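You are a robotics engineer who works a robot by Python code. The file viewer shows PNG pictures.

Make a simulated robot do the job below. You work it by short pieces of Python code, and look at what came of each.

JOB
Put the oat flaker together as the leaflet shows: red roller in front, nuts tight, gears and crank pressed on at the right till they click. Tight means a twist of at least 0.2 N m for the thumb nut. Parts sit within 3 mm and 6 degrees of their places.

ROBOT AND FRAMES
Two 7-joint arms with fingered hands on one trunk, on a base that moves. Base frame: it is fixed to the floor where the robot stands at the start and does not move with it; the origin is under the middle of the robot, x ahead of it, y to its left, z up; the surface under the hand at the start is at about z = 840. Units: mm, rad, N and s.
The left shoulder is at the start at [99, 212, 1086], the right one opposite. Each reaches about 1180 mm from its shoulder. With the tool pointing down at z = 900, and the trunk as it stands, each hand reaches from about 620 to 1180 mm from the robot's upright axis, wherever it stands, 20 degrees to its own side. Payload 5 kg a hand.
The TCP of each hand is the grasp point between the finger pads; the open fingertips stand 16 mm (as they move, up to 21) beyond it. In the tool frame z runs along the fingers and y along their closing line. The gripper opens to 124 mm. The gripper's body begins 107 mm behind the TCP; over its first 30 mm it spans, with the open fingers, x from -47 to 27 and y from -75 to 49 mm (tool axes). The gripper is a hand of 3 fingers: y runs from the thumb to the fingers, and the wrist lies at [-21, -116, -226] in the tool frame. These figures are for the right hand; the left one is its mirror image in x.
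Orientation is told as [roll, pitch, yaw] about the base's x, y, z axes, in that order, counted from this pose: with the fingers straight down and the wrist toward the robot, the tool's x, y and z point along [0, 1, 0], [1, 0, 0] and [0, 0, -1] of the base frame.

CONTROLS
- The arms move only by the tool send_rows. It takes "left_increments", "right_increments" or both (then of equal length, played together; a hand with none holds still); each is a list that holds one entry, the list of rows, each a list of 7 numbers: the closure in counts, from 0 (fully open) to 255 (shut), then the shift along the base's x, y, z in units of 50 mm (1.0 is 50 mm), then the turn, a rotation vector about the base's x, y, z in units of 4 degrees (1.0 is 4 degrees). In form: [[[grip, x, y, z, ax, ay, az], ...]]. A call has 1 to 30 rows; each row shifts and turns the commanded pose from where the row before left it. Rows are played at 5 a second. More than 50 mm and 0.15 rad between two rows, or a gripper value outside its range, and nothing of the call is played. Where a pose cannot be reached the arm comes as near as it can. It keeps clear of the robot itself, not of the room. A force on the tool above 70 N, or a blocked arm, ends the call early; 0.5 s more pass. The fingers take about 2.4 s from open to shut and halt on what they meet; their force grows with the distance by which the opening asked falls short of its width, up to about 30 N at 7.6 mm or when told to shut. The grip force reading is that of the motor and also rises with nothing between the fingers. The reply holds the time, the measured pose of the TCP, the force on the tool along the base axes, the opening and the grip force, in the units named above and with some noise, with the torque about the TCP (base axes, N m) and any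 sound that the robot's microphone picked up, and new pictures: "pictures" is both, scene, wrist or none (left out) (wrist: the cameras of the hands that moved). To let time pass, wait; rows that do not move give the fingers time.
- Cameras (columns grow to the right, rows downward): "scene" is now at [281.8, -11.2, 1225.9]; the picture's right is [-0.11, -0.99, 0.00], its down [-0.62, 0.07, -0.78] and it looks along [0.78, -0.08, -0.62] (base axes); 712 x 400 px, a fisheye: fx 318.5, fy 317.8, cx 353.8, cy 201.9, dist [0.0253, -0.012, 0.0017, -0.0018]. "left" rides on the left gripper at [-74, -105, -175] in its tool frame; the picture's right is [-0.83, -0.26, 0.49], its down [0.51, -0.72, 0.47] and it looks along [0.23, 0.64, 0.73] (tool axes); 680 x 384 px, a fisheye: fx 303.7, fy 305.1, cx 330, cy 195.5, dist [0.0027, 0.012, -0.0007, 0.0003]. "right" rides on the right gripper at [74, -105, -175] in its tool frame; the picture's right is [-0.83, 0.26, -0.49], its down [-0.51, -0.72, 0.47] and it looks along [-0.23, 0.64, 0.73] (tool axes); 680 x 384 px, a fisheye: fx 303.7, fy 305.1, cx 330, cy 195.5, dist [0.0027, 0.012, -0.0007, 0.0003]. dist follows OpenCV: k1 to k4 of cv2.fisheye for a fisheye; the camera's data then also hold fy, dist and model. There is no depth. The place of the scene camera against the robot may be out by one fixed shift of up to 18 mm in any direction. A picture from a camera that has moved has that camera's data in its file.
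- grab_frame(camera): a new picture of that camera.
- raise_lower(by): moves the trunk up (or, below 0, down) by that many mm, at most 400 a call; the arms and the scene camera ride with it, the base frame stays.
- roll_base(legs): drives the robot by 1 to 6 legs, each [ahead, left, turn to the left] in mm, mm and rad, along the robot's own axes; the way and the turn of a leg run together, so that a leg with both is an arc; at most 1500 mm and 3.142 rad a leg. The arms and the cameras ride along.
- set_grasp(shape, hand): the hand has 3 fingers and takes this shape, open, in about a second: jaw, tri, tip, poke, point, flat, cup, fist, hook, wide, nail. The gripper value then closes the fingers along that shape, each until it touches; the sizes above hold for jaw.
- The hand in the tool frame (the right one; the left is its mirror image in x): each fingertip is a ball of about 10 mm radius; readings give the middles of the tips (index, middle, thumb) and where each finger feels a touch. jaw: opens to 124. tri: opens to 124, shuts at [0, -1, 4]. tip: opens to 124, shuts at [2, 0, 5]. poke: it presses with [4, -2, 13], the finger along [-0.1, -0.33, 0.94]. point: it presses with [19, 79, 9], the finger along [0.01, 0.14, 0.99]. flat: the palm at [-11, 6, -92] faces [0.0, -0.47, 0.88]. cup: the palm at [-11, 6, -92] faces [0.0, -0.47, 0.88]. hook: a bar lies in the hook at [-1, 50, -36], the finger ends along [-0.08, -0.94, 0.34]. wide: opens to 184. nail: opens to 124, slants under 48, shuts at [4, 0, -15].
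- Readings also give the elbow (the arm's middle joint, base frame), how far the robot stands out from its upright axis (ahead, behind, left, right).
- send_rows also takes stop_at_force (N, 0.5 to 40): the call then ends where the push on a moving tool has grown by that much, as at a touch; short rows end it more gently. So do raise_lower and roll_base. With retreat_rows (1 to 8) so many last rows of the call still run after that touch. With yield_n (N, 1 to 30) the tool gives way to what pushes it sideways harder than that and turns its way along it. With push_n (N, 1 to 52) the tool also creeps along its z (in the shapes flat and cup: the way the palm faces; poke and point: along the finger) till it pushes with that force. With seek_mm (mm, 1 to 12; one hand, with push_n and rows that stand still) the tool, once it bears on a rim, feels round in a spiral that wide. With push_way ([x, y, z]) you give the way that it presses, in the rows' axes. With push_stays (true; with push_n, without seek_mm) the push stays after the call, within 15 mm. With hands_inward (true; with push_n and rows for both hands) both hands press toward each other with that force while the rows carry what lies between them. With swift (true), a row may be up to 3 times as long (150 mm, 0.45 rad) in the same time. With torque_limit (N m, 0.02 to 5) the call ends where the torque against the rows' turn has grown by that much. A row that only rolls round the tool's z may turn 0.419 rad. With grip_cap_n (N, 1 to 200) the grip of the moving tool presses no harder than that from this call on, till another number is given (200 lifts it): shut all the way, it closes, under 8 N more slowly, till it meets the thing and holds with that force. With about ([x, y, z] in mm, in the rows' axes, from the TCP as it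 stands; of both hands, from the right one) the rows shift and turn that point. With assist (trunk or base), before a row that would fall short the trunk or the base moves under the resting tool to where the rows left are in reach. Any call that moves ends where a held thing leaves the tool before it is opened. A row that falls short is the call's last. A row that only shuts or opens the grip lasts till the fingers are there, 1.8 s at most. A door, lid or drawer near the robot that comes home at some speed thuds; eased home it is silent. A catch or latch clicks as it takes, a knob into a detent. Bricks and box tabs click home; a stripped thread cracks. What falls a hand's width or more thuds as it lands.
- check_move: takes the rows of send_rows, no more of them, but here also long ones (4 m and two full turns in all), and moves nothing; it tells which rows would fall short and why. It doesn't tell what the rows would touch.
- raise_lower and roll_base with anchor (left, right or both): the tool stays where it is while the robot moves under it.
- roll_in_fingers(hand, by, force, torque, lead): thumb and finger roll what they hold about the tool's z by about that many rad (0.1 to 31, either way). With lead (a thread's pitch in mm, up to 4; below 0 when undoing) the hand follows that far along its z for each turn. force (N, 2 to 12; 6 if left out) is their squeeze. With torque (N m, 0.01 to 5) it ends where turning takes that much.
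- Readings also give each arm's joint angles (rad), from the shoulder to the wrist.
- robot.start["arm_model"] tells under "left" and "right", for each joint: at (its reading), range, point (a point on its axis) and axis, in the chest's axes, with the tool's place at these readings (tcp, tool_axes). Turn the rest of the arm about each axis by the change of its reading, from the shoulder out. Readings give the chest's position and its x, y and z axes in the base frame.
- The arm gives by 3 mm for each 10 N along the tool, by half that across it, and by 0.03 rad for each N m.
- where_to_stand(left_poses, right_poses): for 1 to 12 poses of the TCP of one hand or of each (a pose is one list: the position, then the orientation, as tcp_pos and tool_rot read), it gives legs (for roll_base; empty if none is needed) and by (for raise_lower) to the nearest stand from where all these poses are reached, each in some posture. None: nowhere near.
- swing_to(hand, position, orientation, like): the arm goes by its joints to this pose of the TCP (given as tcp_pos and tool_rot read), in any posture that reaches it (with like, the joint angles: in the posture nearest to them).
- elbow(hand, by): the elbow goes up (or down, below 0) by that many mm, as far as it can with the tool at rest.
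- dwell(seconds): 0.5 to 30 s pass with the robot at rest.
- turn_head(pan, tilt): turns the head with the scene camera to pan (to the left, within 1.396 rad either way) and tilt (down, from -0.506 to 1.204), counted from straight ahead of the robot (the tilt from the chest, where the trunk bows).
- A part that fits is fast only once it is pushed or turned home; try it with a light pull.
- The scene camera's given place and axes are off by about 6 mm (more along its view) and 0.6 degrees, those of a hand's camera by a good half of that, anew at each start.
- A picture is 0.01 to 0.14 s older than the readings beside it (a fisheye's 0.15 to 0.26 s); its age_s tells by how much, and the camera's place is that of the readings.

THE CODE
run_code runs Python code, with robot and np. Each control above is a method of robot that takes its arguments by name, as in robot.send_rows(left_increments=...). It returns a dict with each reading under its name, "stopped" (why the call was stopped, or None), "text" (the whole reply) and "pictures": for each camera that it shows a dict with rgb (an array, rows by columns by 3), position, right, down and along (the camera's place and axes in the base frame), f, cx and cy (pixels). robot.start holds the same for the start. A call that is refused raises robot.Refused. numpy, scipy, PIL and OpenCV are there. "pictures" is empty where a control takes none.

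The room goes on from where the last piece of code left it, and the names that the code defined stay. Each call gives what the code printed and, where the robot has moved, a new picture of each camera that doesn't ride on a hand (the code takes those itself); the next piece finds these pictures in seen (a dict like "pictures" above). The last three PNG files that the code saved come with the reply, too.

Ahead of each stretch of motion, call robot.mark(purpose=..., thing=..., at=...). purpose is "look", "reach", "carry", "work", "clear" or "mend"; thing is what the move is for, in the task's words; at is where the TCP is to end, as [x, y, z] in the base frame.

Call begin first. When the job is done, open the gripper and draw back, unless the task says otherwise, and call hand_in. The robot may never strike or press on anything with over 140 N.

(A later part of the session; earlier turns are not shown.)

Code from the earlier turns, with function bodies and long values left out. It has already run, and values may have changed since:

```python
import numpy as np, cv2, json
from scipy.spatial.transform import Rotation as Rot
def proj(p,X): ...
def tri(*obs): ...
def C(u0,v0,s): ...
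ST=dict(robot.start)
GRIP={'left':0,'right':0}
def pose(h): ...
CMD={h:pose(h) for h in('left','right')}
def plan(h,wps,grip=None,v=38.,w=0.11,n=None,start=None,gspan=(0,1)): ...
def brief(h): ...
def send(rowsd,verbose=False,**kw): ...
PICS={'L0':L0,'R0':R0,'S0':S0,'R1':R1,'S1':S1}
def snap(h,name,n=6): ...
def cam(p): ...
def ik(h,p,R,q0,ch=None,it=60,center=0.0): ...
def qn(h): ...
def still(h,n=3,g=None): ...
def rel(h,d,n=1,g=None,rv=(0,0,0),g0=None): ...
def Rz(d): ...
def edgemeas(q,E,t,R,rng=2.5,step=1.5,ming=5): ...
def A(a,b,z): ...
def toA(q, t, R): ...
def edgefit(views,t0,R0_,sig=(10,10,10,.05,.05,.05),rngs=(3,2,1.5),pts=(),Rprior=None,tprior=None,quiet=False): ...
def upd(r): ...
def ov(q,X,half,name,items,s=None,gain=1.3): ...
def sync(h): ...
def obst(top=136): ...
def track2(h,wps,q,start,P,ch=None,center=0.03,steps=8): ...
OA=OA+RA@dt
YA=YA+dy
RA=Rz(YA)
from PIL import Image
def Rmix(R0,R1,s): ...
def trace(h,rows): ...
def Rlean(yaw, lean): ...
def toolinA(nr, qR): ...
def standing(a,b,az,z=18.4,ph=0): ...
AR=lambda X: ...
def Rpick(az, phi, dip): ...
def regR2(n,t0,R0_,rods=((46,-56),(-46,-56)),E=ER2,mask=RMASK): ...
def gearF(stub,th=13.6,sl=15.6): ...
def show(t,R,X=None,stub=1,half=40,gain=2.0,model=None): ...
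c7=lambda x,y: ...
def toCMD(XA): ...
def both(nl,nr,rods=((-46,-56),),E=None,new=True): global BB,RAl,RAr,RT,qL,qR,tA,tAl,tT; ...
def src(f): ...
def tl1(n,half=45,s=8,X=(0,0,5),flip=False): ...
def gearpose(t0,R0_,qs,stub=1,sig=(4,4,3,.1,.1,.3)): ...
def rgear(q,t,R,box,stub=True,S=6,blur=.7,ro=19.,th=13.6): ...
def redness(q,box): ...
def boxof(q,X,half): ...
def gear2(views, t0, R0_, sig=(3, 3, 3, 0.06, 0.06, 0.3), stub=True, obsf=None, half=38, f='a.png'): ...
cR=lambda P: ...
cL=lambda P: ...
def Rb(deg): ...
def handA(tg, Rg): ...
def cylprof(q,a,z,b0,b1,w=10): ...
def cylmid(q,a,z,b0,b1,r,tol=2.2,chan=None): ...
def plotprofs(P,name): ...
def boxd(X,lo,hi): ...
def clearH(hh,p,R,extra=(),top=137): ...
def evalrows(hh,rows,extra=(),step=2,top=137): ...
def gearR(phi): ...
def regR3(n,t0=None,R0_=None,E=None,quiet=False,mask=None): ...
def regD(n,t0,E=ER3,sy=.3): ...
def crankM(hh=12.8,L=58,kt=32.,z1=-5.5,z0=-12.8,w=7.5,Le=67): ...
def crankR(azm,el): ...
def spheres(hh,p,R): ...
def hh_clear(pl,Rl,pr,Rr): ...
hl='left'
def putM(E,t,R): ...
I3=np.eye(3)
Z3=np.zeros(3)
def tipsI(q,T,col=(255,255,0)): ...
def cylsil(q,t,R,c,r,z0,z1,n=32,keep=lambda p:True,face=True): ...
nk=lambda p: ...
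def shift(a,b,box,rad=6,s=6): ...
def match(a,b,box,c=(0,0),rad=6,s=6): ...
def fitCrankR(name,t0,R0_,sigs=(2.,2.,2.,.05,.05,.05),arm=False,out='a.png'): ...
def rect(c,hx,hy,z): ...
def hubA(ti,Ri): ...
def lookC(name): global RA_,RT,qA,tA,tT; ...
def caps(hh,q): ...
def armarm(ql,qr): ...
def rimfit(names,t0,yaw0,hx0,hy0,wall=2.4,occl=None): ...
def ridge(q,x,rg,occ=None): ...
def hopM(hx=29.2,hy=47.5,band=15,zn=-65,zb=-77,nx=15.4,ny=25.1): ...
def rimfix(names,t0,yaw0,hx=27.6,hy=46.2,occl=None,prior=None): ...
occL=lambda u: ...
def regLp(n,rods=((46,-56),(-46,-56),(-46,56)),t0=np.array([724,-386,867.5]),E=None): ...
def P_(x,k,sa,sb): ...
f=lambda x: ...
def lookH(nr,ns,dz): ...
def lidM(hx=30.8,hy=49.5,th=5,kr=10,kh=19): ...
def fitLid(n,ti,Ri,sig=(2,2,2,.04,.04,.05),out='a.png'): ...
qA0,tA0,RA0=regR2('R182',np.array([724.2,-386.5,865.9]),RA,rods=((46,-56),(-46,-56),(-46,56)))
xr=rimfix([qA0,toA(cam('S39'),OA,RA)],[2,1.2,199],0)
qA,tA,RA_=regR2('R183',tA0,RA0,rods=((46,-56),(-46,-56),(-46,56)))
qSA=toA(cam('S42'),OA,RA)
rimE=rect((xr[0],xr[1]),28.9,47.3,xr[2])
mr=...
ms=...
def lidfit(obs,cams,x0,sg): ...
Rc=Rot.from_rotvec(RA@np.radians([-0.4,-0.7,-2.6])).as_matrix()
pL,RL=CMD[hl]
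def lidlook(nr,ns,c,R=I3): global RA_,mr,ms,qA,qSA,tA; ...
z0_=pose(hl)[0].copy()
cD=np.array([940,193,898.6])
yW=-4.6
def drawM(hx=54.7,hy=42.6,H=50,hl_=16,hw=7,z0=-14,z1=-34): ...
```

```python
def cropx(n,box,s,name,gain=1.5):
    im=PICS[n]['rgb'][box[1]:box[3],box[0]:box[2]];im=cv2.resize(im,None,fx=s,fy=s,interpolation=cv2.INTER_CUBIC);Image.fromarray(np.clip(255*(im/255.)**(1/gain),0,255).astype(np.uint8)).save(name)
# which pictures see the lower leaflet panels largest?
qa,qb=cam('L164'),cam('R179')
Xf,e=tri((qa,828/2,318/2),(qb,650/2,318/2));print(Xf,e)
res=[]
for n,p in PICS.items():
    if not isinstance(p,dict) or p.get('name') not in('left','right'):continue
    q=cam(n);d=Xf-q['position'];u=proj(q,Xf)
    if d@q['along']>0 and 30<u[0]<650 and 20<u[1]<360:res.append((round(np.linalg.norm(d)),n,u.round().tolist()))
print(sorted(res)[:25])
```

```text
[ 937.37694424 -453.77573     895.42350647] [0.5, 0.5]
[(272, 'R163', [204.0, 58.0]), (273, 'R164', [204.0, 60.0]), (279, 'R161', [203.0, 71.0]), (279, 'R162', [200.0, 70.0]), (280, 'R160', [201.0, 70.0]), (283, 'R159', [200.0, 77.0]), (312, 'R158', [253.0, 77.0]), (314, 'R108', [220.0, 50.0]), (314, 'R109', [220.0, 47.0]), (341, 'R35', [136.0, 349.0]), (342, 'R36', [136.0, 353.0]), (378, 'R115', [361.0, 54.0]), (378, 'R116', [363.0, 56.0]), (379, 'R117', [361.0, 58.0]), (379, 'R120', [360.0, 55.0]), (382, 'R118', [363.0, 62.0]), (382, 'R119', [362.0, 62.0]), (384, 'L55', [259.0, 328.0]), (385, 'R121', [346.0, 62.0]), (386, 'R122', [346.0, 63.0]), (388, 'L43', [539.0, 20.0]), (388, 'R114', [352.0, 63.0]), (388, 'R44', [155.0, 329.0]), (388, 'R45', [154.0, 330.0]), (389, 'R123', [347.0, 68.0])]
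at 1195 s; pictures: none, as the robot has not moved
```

```python
qa=cam('L164');qb=cam('R179')
P1,e1=tri((qa,425/2,188/2),(cam('S33'),806/2,61/2));P2,e2=tri((qa,1048/2,272/2),(cam('L164'),1048/2+1e-3,272/2)) if False else (None,None)
Pa,_=tri((qa,755/2,245/2),(qb,637/2,212/2));Pb,_=tri((qa,583/2,185/2),(qb,562/2,78/2)) if False else tri((qa,785/2,68/2),(qb,772/2,78/2));Pc=Xf;Pd,_=tri((qa,600/2,185/2),(qb,565/2,80/2))
pts=np.array([Pa,Pb,Pc,Pd]);c=pts.mean(0);n_=np.linalg.svd(pts-c)[2][2];n_*=-np.sign(n_[0]);ex=np.cross([0,0,1.],n_);ex/=np.linalg.norm(ex);ey=np.cross(n_,ex);print(pts.round(),n_,ex,ey)
def rectify(n,c0,w,hh,s):
    q=cam(n);gx,gy=np.meshgrid((np.arange(int(w*s))/s-w/2),(hh/2-np.arange(int(hh*s))/s));X=c0+gx[...,None]*ex+gy[...,None]*ey;uv=proj(q,X).astype(np.float32)
    im=cv2.remap(q['rgb'],uv[...,0],uv[...,1],cv2.INTER_CUBIC);return np.clip(255*(im/255.)**(1/1.7),0,255).astype(np.uint8)
Image.fromarray(np.vstack([rectify(n,Xf+ex*20,300,100,4.5) for n in('R159','L164')])).save('a.png')
Image.fromarray(np.vstack([rectify(n,Xf+ex*20,300,100,4.5) for n in('R158','R108')])).save('b.png')
```

```text
[[ 977. -426.  959.]
 [1026. -504. 1057.]
 [ 937. -454.  895.]
 [1019. -343. 1041.]] [-0.87755314  0.00656351  0.47943447] [-0.00747912 -0.99997203  0.        ] [ 0.47942106 -0.00358575  0.87757768]
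at 1195 s; pictures: a.png, b.png
```

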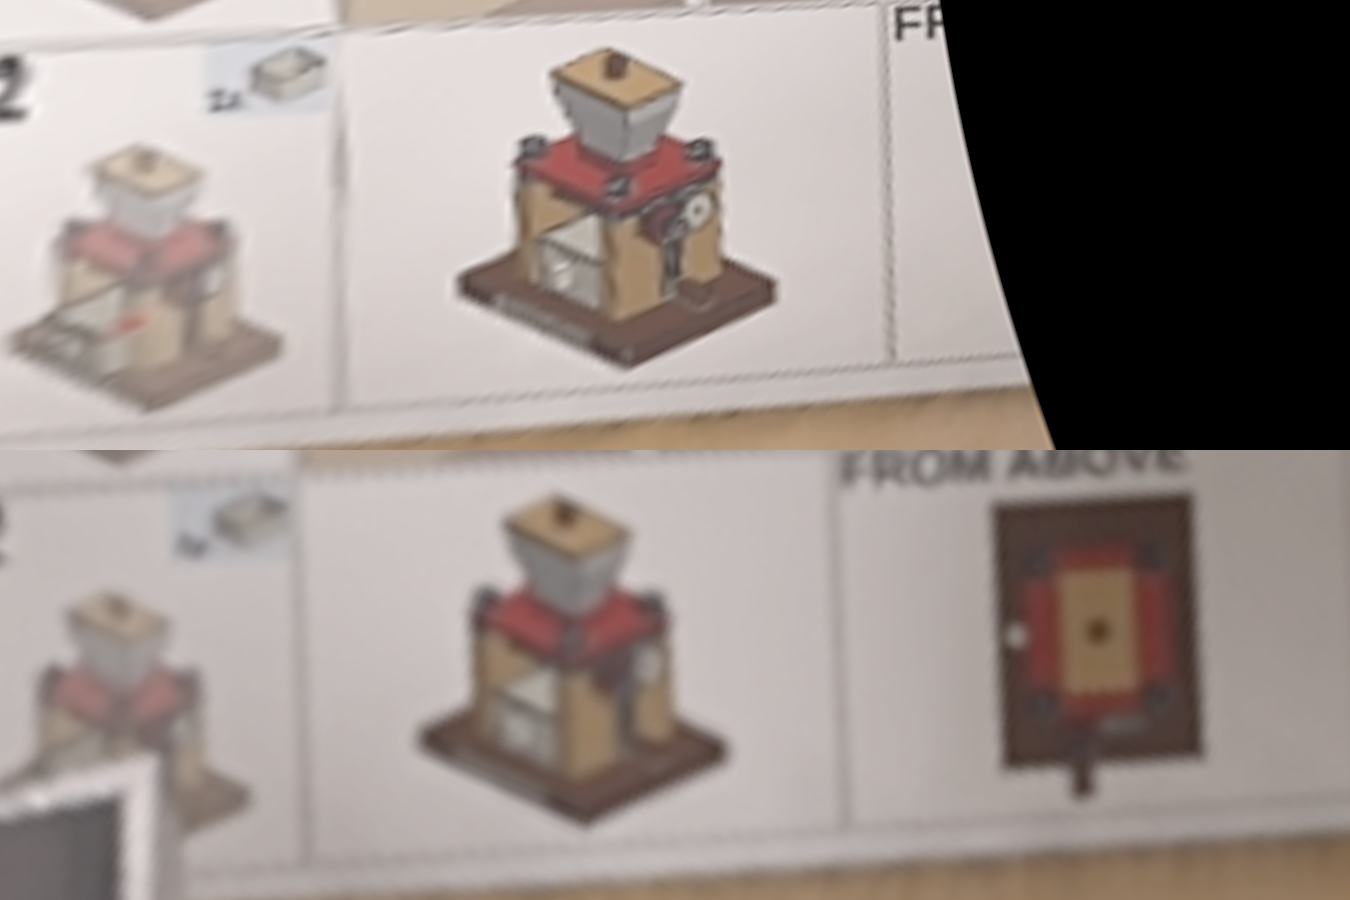

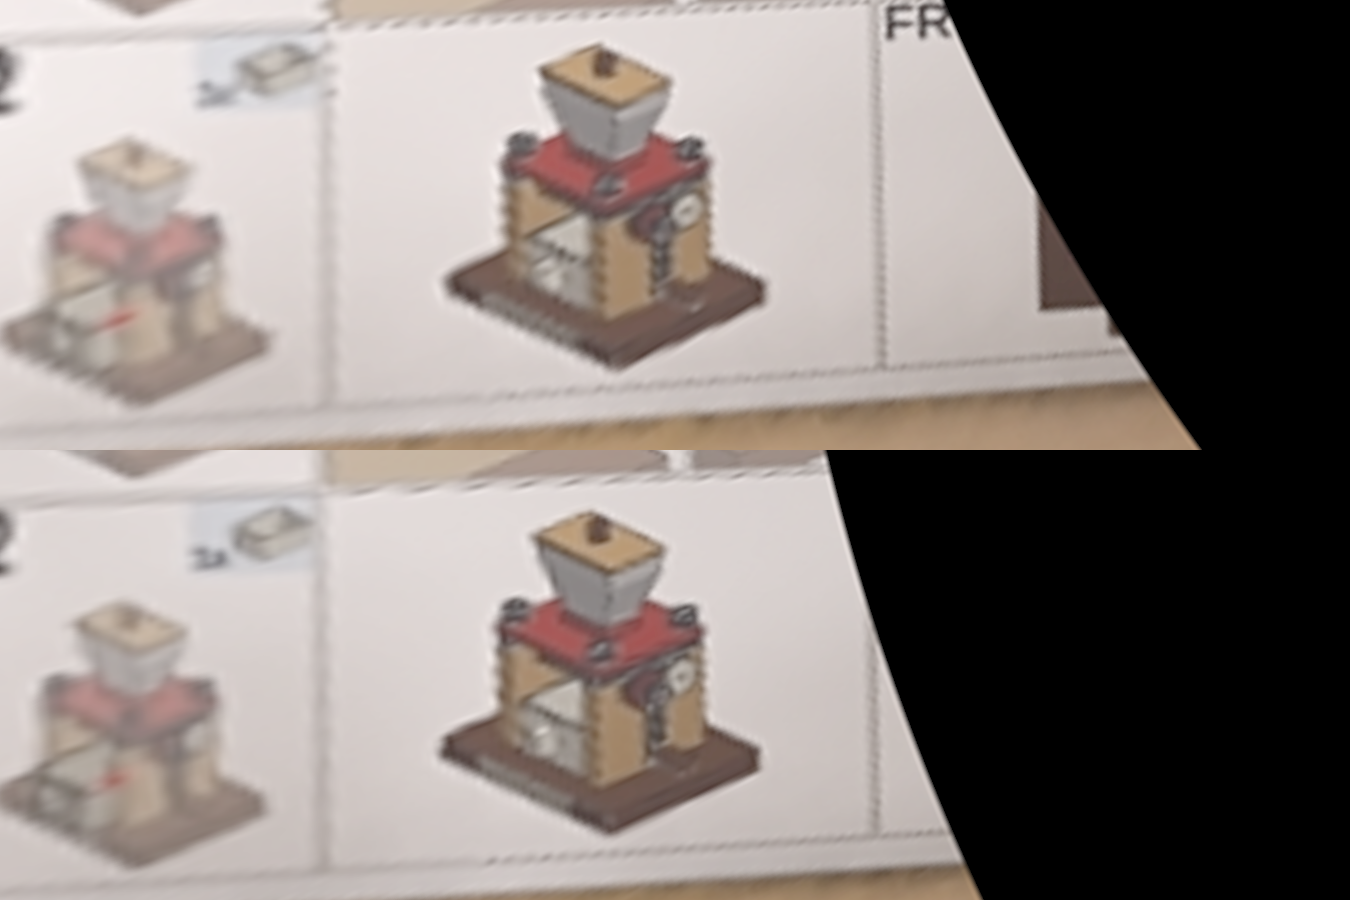

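```python
Xt=Xf+ex*113+ey*5
res=[];res2=[]
for n,p in PICS.items():
    if not isinstance(p,dict) or p.get('name') not in('left','right'):continue
    q=cam(n);d=Xt-q['position'];u=proj(q,Xt)
    occ=(p['name']=='left' and u[0]<345 and u[1]>100) or (p['name']=='right' and u[0]>335 and u[1]>100)
    if d@q['along']>0 and 40<u[0]<640 and 25<u[1]<360 and not occ:res.append((round(np.linalg.norm(d)),n,u.round().tolist()))
    X=A(62,0,5);d=X-q['position'];u=proj(q,X);occ=(p['name']=='left' and u[0]<345 and u[1]>100) or (p['name']=='right' and u[0]>335 and u[1]>100)
    if d@q['along']>0 and 40<u[0]<640 and 25<u[1]<370 and not occ and int(n[1:].rstrip('abcdef'))<60:res2.append((round(np.linalg.norm(d)),n,u.round().tolist(),p['st'].get('t') if 'st' in p else None))
print(sorted(res)[:30]);print(sorted(res2)[:40])
```

```text
[(337, 'R38', [40.0, 285.0]), (338, 'R37', [41.0, 285.0]), (357, 'R35', [50.0, 279.0]), (357, 'R36', [52.0, 281.0]), (380, 'R126', [480.0, 83.0]), (383, 'R127', [478.0, 82.0]), (383, 'R128', [468.0, 90.0]), (391, 'R112', [389.0, 44.0]), (391, 'R124', [453.0, 94.0]), (391, 'R125', [453.0, 94.0]), (394, 'R111', [391.0, 47.0]), (397, 'R113', [389.0, 56.0]), (398, 'R45', [78.0, 272.0]), (399, 'R44', [79.0, 271.0]), (405, 'R110', [369.0, 65.0]), (409, 'R46', [91.0, 257.0]), (410, 'L51', [362.0, 132.0]), (413, 'R43', [87.0, 255.0]), (414, 'L50', [374.0, 138.0]), (415, 'R129', [384.0, 75.0]), (415, 'R130', [384.0, 75.0]), (416, 'R42', [88.0, 261.0]), (442, 'R1', [257.0, 282.0]), (446, 'L107', [440.0, 73.0]), (446, 'L111', [440.0, 73.0]), (446, 'L112', [440.0, 73.0]), (446, 'L113', [440.0, 73.0]), (447, 'L106', [440.0, 73.0]), (447, 'L108', [440.0, 73.0]), (447, 'L109', [440.0, 73.0])]
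[(249, 'L44', [640.0, 105.0], 333.7), (265, 'L45', [630.0, 124.0], 336.6), (293, 'L43', [609.0, 154.0], 330.5), (307, 'R38', [285.0, 285.0], 216.9), (309, 'R37', [285.0, 284.0], 212.6), (311, 'L15', [362.0, 361.0], 97.8), (319, 'L14', [365.0, 353.0], 96.3), (319, 'L55', [404.0, 347.0], 480.8), (323, 'L54', [391.0, 348.0], 477.5), (325, 'L49', [388.0, 346.0], 366.7), (326, 'L57', [384.0, 344.0], 491.4), (327, 'L48', [388.0, 347.0], 344.2), (330, 'L52', [375.0, 345.0], 471.7), (330, 'L53', [375.0, 345.0], 471.7), (330, 'R35', [279.0, 276.0], 207.6), (330, 'R45', [285.0, 277.0], 245.6), (331, 'R36', [280.0, 283.0], 209.3), (331, 'R44', [286.0, 276.0], 244.2), (331, 'R46', [291.0, 264.0], 247.9), (333, 'L56', [367.0, 342.0], 485.6), (334, 'L34', [350.0, 369.0], 277.4), (335, 'L47', [392.0, 348.0], 341.8), (340, 'L51', [350.0, 329.0], 439.9), (341, 'L46', [391.0, 348.0], 340.5), (347, 'L32', [359.0, 367.0], 273.9), (350, 'R43', [284.0, 267.0], 240.9), (351, 'L50', [355.0, 332.0], 436.2), (355, 'R42', [284.0, 262.0], 239.0), (372, 'L41', [353.0, 323.0], 318.2), (373, 'L42', [349.0, 321.0], 319.7), (383, 'R47', [275.0, 276.0], 251.7), (400, 'R12', [156.0, 154.0], 96.3), (400, 'R13', [156.0, 154.0], 97.8), (400, 'R15', [157.0, 153.0], 108.4), (400, 'R21', [157.0, 153.0], 133.7), (400, 'R22', [156.0, 154.0], 142.0), (400, 'R26', [157.0, 153.0], 155.6), (401, 'R10', [156.0, 154.0], 72.8), (401, 'R11', [157.0, 153.0], 81.2), (401, 'R14', [156.0, 154.0], 100.9)]
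at 1195 s; pictures: none, as the robot has not moved
```

```python
Image.fromarray(np.vstack([np.hstack([rectify(n,Xt,70,80,7) for n in row]) for row in(('R126','R128','R124'),('R112','L51','R35'))])).save('a.png')
early=[n for n,p in PICS.items() if isinstance(p,dict) and p.get('name') in('left','right','scene') and ('st' not in p or p['st'].get('t',0)<75)];print([(n,PICS[n].get('st',{}).get('t')) for n in early])
ims=[]
for n in early:
    q=cam(n);X=A(30,0,0);d=X-q['position'];u=proj(q,X)
    if d@q['along']>0 and 30<u[0]<650 and 25<u[1]<370:print(n,round(np.linalg.norm(d)),u.round(),((q['position']-OA)@RA).round())
```

```text
[('L0', 0.0), ('R0', 0.0), ('S0', None), ('R1', None), ('S1', None), ('R2', 4.8), ('S2', 4.8), ('L1', 7.5), ('R3', 13.9), ('L1b', 15.4), ('R4', 17.8), ('L2', 17.8), ('R5', 20.4), ('L3', 20.4), ('R6', 26.3), ('L4', 26.3), ('S3', 26.3), ('L5', 28.0), ('S4', 28.0), ('L6', 30.0), ('S5', 30.0), ('L7', 53.1), ('R7', 53.1), ('L8', 62.9), ('R8', 62.9), ('R9', 65.4), ('R10', 72.8)]
R0 514 [329. 275.] [-154.  222.  426.]
S0 699 [506. 180.] [-361.  457.  355.]
S1 699 [506. 180.] [-361.  457.  355.]
R2 414 [195. 268.] [-90.  18. 396.]
S2 697 [507. 179.] [-361.  456.  353.]
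R6 435 [281. 279.] [ -76. -156.  392.]
L4 553 [350. 166.] [-19. 384. 395.]
S3 698 [506. 180.] [-361.  457.  355.]
L5 553 [350. 166.] [-19. 384. 395.]
S4 698 [506. 180.] [-361.  457.  355.]
L6 553 [350. 165.] [-19. 384. 395.]
S5 698 [506. 180.] [-361.  457.  355.]
L7 554 [350. 166.] [-19. 385. 395.]
R7 306 [336. 250.] [ -80. -153.  242.]
L8 422 [376. 288.] [-64. 177. 371.]
R8 386 [143. 174.] [-176. -117.  305.]
R9 386 [143. 174.] [-176. -117.  305.]
R10 386 [143. 174.] [-176. -117.  305.]
at 1195 s; pictures: a.png
```

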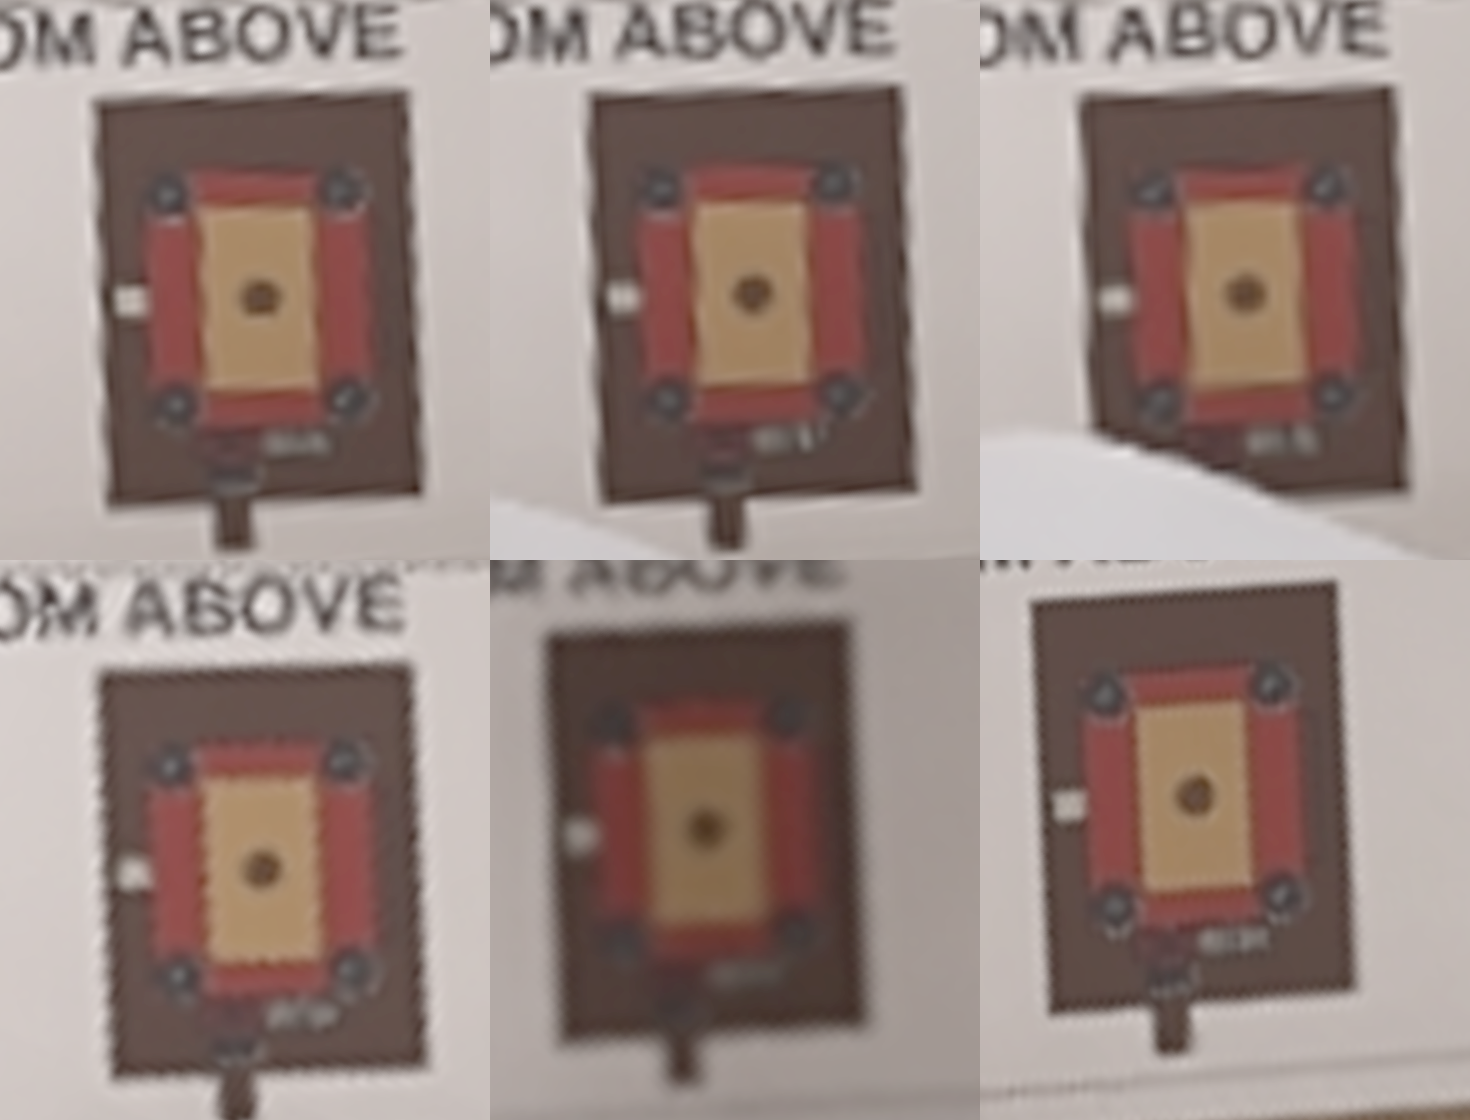

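```python
base=rect((0,0),83.7,108.7,0)+[((a,b,0),(a,b,136)) for a in(-46,46) for b in(-56,56)]
def basefit(n):
    qq=cam(n);t,R=OA.copy(),Rz(8.4)
    best=None
    for yw in(8.4,11.2,14):
        for d in([0,0,0],[5,0,0],[-5,0,0],[0,5,0],[0,-5,0]):
            E=rect((0,0),83.7,108.7,0);o=edgemeas(qq,E,OA+d,Rz(yw),2)
            sc=sum(x[3] for x in o)
            if best is None or sc>best[0]:best=(sc,OA+d,Rz(yw))
    t,R=edgefit([(qq,rect((0,0),83.7,108.7,0))],best[1],best[2],sig=(8,8,1.5,.004,.004,.05),rngs=(5,3,2,1.5));return toA(qq,t,R)
for n,f in[('R2','a.png'),('R6','b.png'),('R7','c.png')]:
    q=basefit(n);ov(q,np.array([55,0,0.]),60,f,[(base+rect((58,0),4,20,0)+rect((66,0),4,20,0),Z3,I3,(0,255,0))],s=6,gain=2.0)
```

```text
efit t [ 728.7 -381.7  867.9] eul [0.01 0.28 8.25] sd [0.15 0.16 0.36] [0.2  0.19 0.09] n 371 med 0.22
a.png u0,v0,s 139 187 6
Traceback (most recent call last):
  File "code419", line 13, in <module>
    q=basefit(n);ov(q,np.array([55,0,0.]),60,f,[(base+rect((58,0),4,20,0)+rect((66,0),4,20,0),Z3,I3,(0,255,0))],s=6,gain=2.0)
  File "code419", line 11, in basefit
    t,R=edgefit([(qq,rect((0,0),83.7,108.7,0))],best[1],best[2],sig=(8,8,1.5,.004,.004,.05),rngs=(5,3,2,1.5));return toA(qq,t,R)
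        ~~~~~~~^^^^^^^^^^^^^^^^^^^^^^^^^^^^^^^^^^^^^^^^^^^^^^^^^^^^^^^^^^^^^^^^^^^^^^^^^^^^^^^^^^^^^^^^^^^^^^
  File "code43", line 17, in edgefit
    s=least_squares(f,x);x=s.x;t,R=mk(x)
  File "code43", line 15, in f
    r=np.concatenate(r);c=max(.5,(rg or 6)/3)
ValueError: need at least one array to concatenate
at 1195 s; pictures: a.png
```

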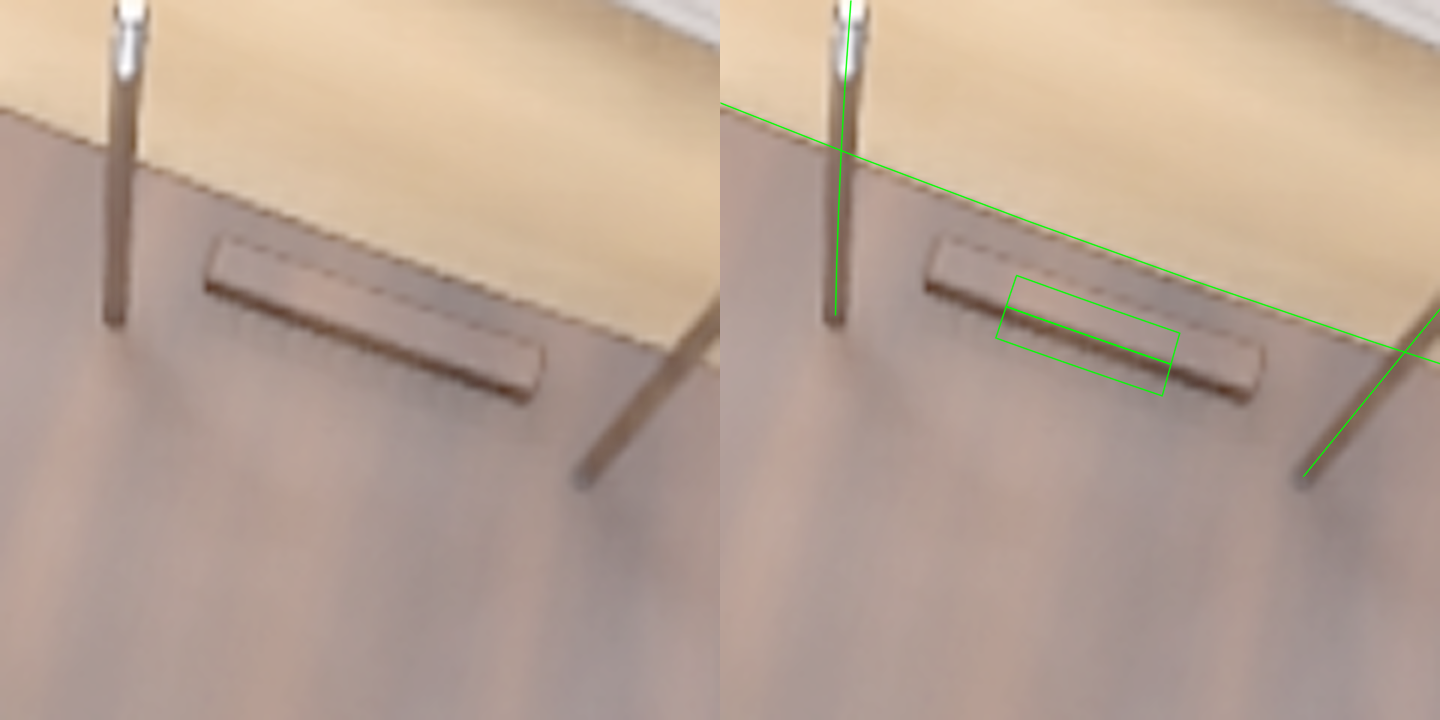

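```python
CMD[hl]=sync(hl);pL,RL=CMD[hl]
RWp=Rlean(yW-90,-20);RWi=Rlean(YA-90,-20);print(RWp.round(2))
pWp=cD+Rz(yW)@np.array([-27,0,-17])-RWp@np.array([0,0,4.5])
pre=pWp-70*RWp[:,2]
g0=GRIP[hl];GRIP[hl]=165
wpsL=[(pL+[0,0,30],RL),(pL+[10,70,45],Rmix(RL,RWp,.1)),([850,90,1060],Rmix(RL,RWp,.85)),(pre,RWp)]
rows2=plan(hl,wpsL,grip=20,v=36,w=.1,gspan=(.3,.9));GRIP[hl]=g0;print(len(rows2))
evalrows(hl,rows2,step=3,top=230)
q=qn(hl)
for p,R in trace(hl,rows2):q=ik(hl,p,R,q,it=8,center=.03)[0]
PO2=np.vstack([obst(),[A(a,b,205) for a in(-30,30) for b in(-50,50)]])
q=track2(hl,[(pWp,RWp),(pWp+[-10,-10,70],RWp),([720,-60,960],Rmix(RWp,RWi,.6)),(A(-155,160,70),RWi),(A(-157,0,48),RWi),(A(-92,0,38),RWi),(A(-135,0,30),Rlean(YA-90,-30)),(A(-68,0,30),Rlean(YA-90,-30))],q,(pre,RWp),PO2)
print(robot.check_move(left_increments=[rows2[:30]])['text'])
```

```text
[[ 0.94 -0.08  0.34]
 [-0.08 -1.   -0.03]
 [ 0.34  0.   -0.94]]
22
0 [ 725. -384. 1099.] [ 2.55 -0.13 -1.48  1.29  1.32 -1.35  1.05] e 0.0 clr [-12, 265, 639, 704, 238] arm 84 325 cam 108
3 [ 735. -314. 1132.] [ 2.54  0.02 -1.42  1.41  1.34 -1.35  0.89] e 0.0 clr [23, 271, 584, 645, 270] arm 116 330 cam 108
6 [ 757. -213. 1127.] [ 2.47  0.23 -1.36  1.56  1.37 -1.3   0.59] e 0.0 clr [72, 247, 487, 543, 265] arm 147 307 cam 108
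9 [ 786. -109. 1113.] [ 2.39  0.42 -1.3   1.62  1.45 -1.24  0.21] e 0.0 clr [155, 233, 395, 440, 251] arm 216 298 cam 108
12 [ 817.  -10. 1092.] [ 2.3   0.57 -1.23  1.61  1.58 -1.23 -0.22] e 0.0 clr [243, 256, 317, 342, 229] arm 301 315 cam 104
15 [ 847.   79. 1064.] [ 2.22  0.66 -1.17  1.53  1.72 -1.26 -0.66] e 0.0 clr [330, 299, 264, 256, 202] arm 385 352 cam 88
18 [ 872.  154. 1008.] [ 2.12  0.73 -1.14  1.45  1.79 -1.29 -0.98] e 0.0 clr [404, 341, 212, 173, 146] arm 457 391 cam 75
21 [888. 197. 952.] [ 2.04  0.76 -1.13  1.39  1.82 -1.29 -1.19] e 0.0 clr [426, 369, 171, 124, 90] arm 499 417 cam 71
[912. 195. 886.] [ 20.   0. -95.] [ 1.97  0.72 -1.13  1.32  1.79 -1.24 -1.26] err 0.0 cam 75 el [ 473.  503. 1014.] clear 493 400
[902. 185. 956.] [ 20.   0. -95.] [ 2.04  0.71 -1.1   1.34  1.8  -1.31 -1.19] err 0.0 cam 69 el [ 479.  501. 1042.] clear 490 400
[720. -60. 960.] [ 20.   0. -85.] [ 2.09  0.59 -1.23  1.93  1.39 -1.16 -0.27] err 0.0 cam 104 el [ 513.  451. 1053.] clear 248 310
[ 542. -260.  936.] [ 20.   0. -79.] [ 2.15  0.18 -1.37  2.09  1.03 -1.35  0.43] err 0.0 cam 108 el [ 576.  262. 1067.] clear 147 316
[ 571. -418.  914.] [ 20.   0. -79.] [ 2.15 -0.13 -1.43  1.71  0.98 -1.26  0.38] err 0.0 cam 108 el [ 569.  117. 1069.] clear 106 385
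[ 635. -405.  904.] [ 20.   0. -79.] [ 2.14 -0.08 -1.44  1.61  1.02 -1.18  0.26] err 0.0 cam 108 el [ 572.  136. 1063.] clear 47 323
[ 593. -413.  896.] [ 30.   0. -79.] [ 2.17 -0.13 -1.52  1.73  0.83 -1.26  0.4 ] err 0.0 cam 108 el [ 569.  115. 1075.] clear 54 329
[ 658. -400.  896.] [ 30.   0. -79.] [ 2.16 -0.08 -1.5   1.64  0.86 -1.18  0.28] err 0.0 cam 108 el [ 572.  136. 1070.] clear 41 311
every row is in reach
left fingertips at the last pose, as now bent (base frame): [[886.0, 181.0, 946.0], [875.0, 200.0, 1022.0], [889.0, 214.0, 948.0]]
at 1195 s; pictures: scene
```

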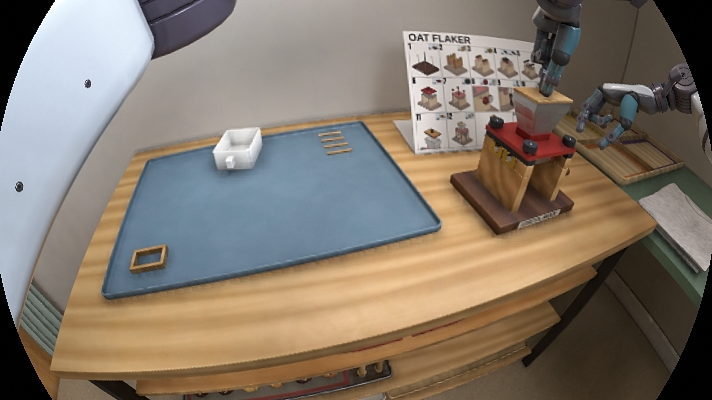

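```python
robot.mark(purpose='clear',thing='lid',at=(pL+[10,70,45]).round().tolist())
r=send({hl:rel(hl,[0,0,0.8],1,g=178)})
CMD[hl]=(CMD[hl][0],CMD[hl][1])
robot.mark(purpose='reach',thing='drawer',at=pWp.round().tolist())
rows2=plan(hl,wpsL,grip=20,v=33,w=.1,gspan=(.3,.9))
r=send({hl:rows2})
r=upd(robot.set_grasp(shape='jaw',hand='left'));GRIP[hl]=0;brief(hl)
sL=snap('left','L171');sS=snap('scene','S45');sR=snap('right','R186')
Image.fromarray(sR['rgb']).resize((1360,768)).save('a.png')
w1=ov(cam('L171'),cD-[10,0,25],90,'b.png',[(drawM(hl_=21,z0=-12,z1=-32),cD,Rz(yW),(0,255,0))],s=4,gain=.9)
```

```text
>> ["left joints allow a turn about the tool's z of: [1.745, -1.047]"]
left: t=1196.8 pos=[723.9, -384.9, 1089.6] rpy=[-0.2, -1.6, -24.8] F=[0.5, -0.6, 0.4] T=[0.02, 0.04, -0.03] open=36.6 gf=0.1
DEV left [-1.  -0.1 -2.4] 0.006
  >> ["left joints allow a turn about the tool's z of: [2.094, -3.665]"]
left: t=1201.9 pos=[886.7, 197.1, 949.2] rpy=[19.7, -0.1, -94.8] F=[0.0, 0.1, -0.3] T=[0.02, -0.01, -0.03] open=112.9 gf=0.0
left: t=1202.8 pos=[886.5, 196.8, 949.5] rpy=[19.7, 0.1, -94.8] F=[-0.9, -0.1, 0.3] T=[-0.03, -0.01, 0.02] open=115.8 gf=0.1
b.png u0,v0,s 268 202 4
at 1213 s; pictures: scene, a.png, b.png
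```

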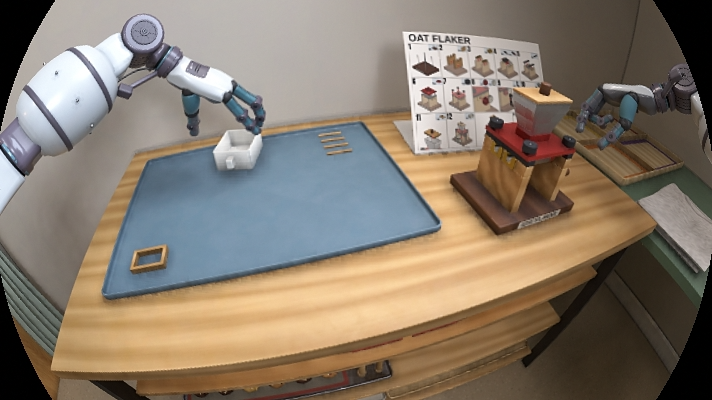

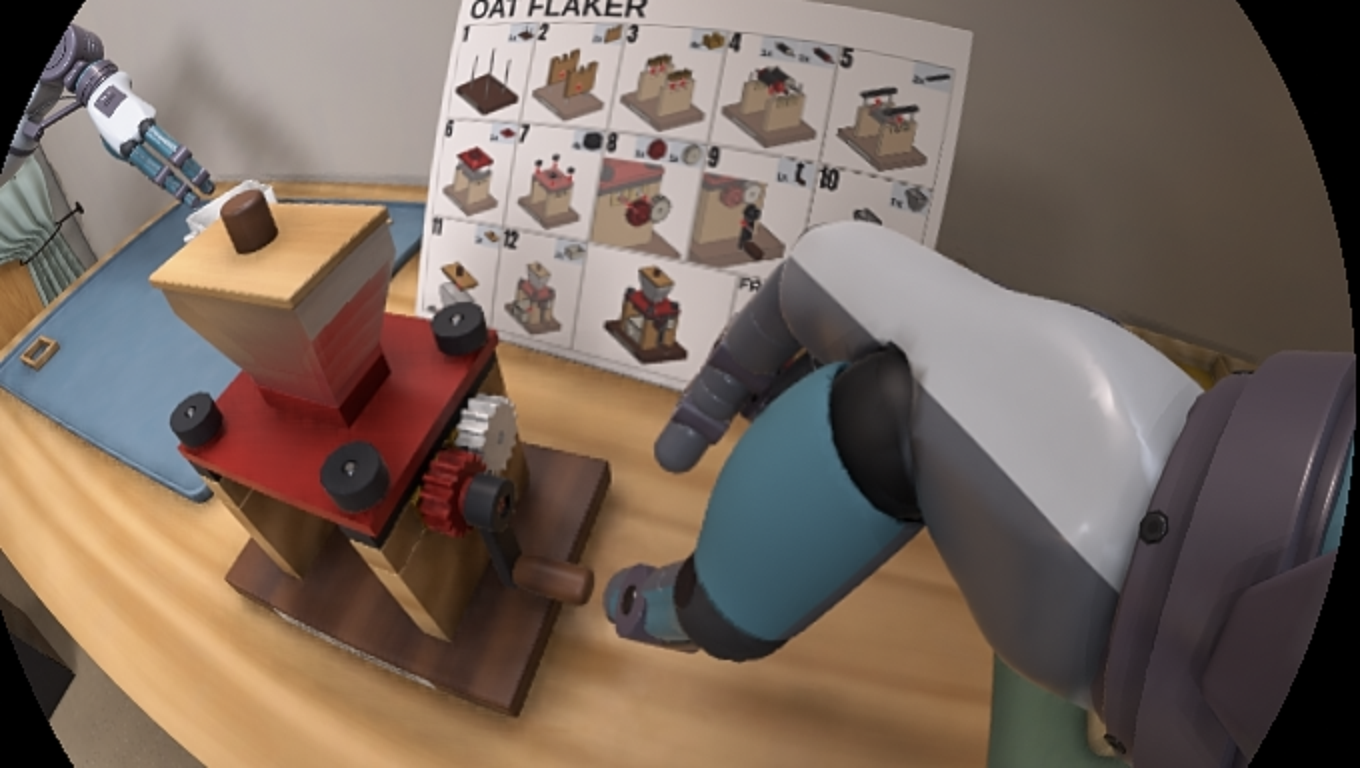

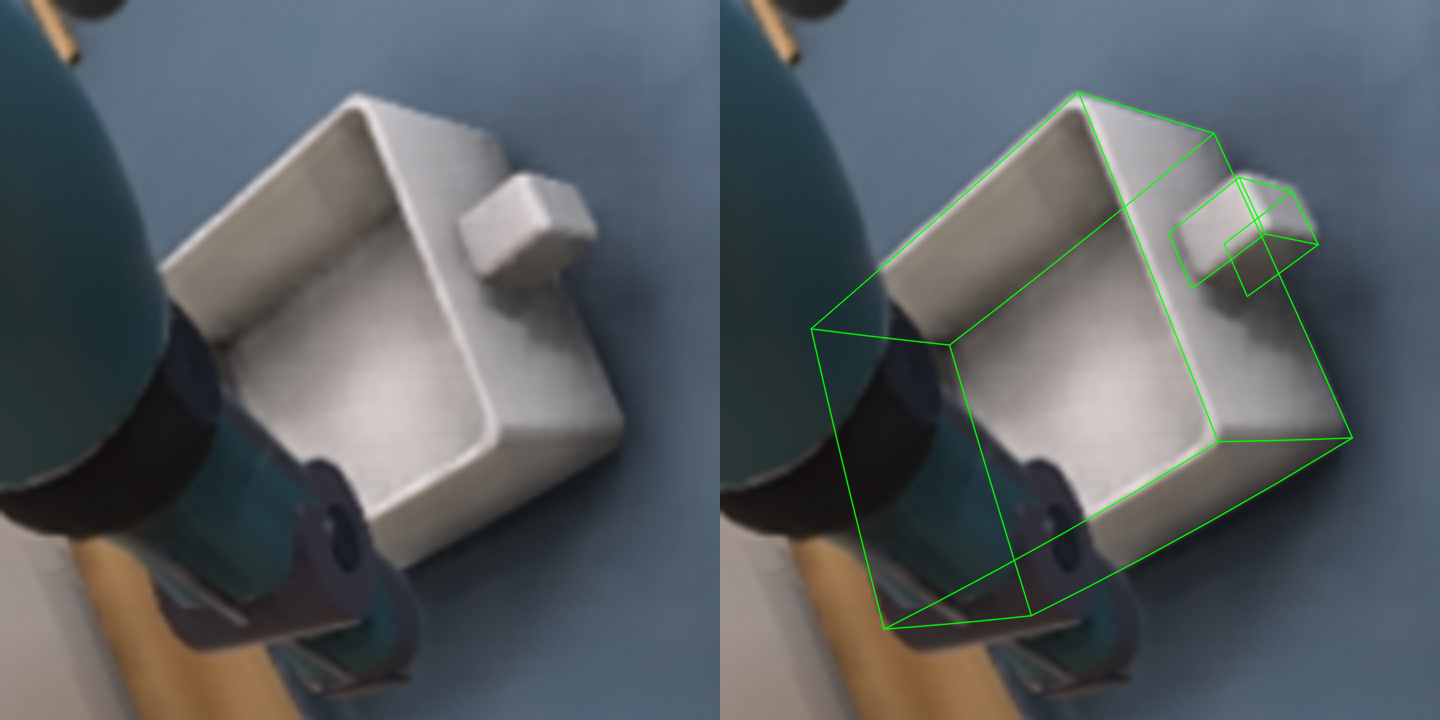

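```python
ims=[];ts=[]
for i in range(4):
    r=robot.grab_frame(camera='right');ims.append(r['pictures']['right']['rgb'].astype(float));ts.append(r.get('t'))
print(ts)
D=np.abs(cv2.GaussianBlur(ims[0]-ims[3],(0,0),1)).max(2);print(D.max(),np.unravel_index(D.argmax(),D.shape))
D2=np.abs(cv2.GaussianBlur(PICS['R186']['rgb'].astype(float)-ims[3],(0,0),1)).max(2);print(D2.max(),np.unravel_index(D2.argmax(),D.shape))
Image.fromarray(np.clip(np.vstack([D,D2])*12,0,255).astype(np.uint8)).save('a.png')
occW=lambda u:u[0]<312 or (u[0]<365 and u[1]>315)
xw=rimfit(['L171','L155','R167','L161'],cD,yW,54.5,42,occl={'L171':occW})
for nm in(['L171','R167'],['L155','R167'],['L171','L155']):rimfit(nm,xw[:3],xw[3],xw[4],xw[5],occl={'L171':occW})
```

```text
[None, None, None, None]
16.893511564569735 (np.int64(103), np.int64(137))
6.6423366457052655 (np.int64(220), np.int64(249))
[939.64 191.56 895.45  -4.67  53.87  42.28] [31, 61, 64, 58] 0.25
[939.04 191.34 896.56  -4.9   53.81  42.13] [31, 64] 0.16
[939.39 191.54 895.39  -4.77  54.26  42.25] [61, 64] 0.16
[941.61 190.18 893.99  -4.81  54.49  42.68] [31, 61] 0.21
at 1216 s; pictures: a.png
```

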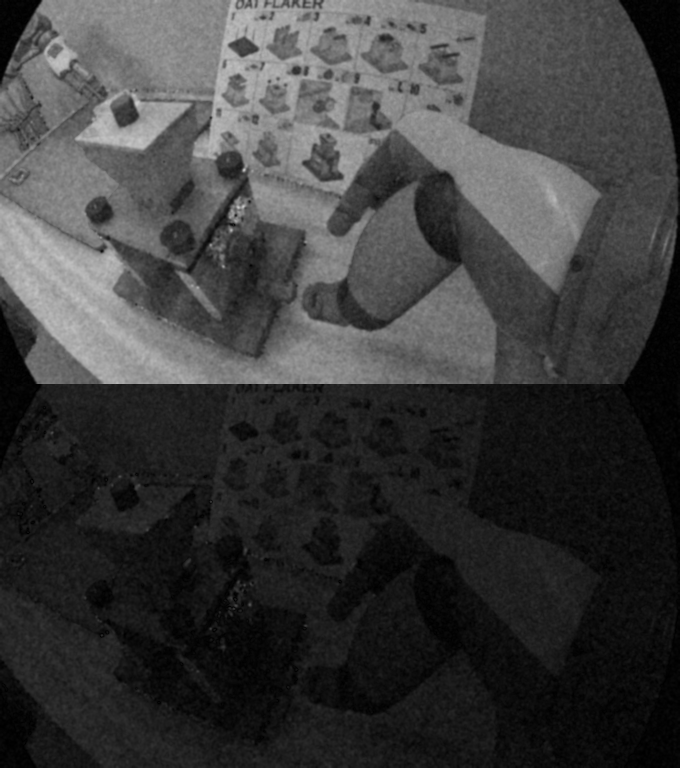

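```python
a6,b6,c4=C(364,133,6),C(128,211,6),C(268,202,4)
cW=np.array([939.5,191.4,895.7]);yW=-4.75
for nm,o in[('topL',((cam('L155'),*a6(393,570)),(cam('R167'),*b6(337,573)),(cam('L171'),*c4(553,232)))),('topR',((cam('L155'),*a6(460,580)),(cam('R167'),*b6(397,565)),(cam('L171'),*c4(525,174)))),('botL',((cam('L155'),*a6(348,632)),(cam('R167'),*b6(347,598)),(cam('L171'),*c4(598,236)))),('botR',((cam('L155'),*a6(408,648)),(cam('R167'),*b6(403,588)),(cam('L171'),*c4(574,184))))]:
    X,e=tri(*o);print(nm,(Rz(yW).T@(X-cW)).round(1),e)
MW=drawM(55.3,43.6,48,21,7,-12,-31)
w1=ov(cam('L171'),cW-[10,0,25],90,'a.png',[(MW,cW,Rz(yW),(0,255,0))],s=4,gain=.9)
w2=ov(cam('R167'),cW-[10,0,25],55,'b.png',[(MW,cW,Rz(yW),(0,255,0))],s=6,gain=.8)
w3=ov(cam('R173'),cW-[10,0,25],34,'c.png',[(MW,cW,Rz(yW),(0,255,0))],s=10,gain=.8)
```

```text
topL [-75.7   7.4 -12.1] [0.3, 0.6, 0.3]
topR [-75.5  -6.9 -11.7] [1.4, 1.5, 0.1]
botL [-77.4   7.8 -28. ] [0.6, 0.7, 0.7]
botR [-76.4  -6.3 -29.8] [1.2, 0.9, 0.7]
a.png u0,v0,s 269 201 4
b.png u0,v0,s 129 212 6
c.png u0,v0,s 86 67 10
at 1216 s; pictures: a.png, b.png, c.png
```

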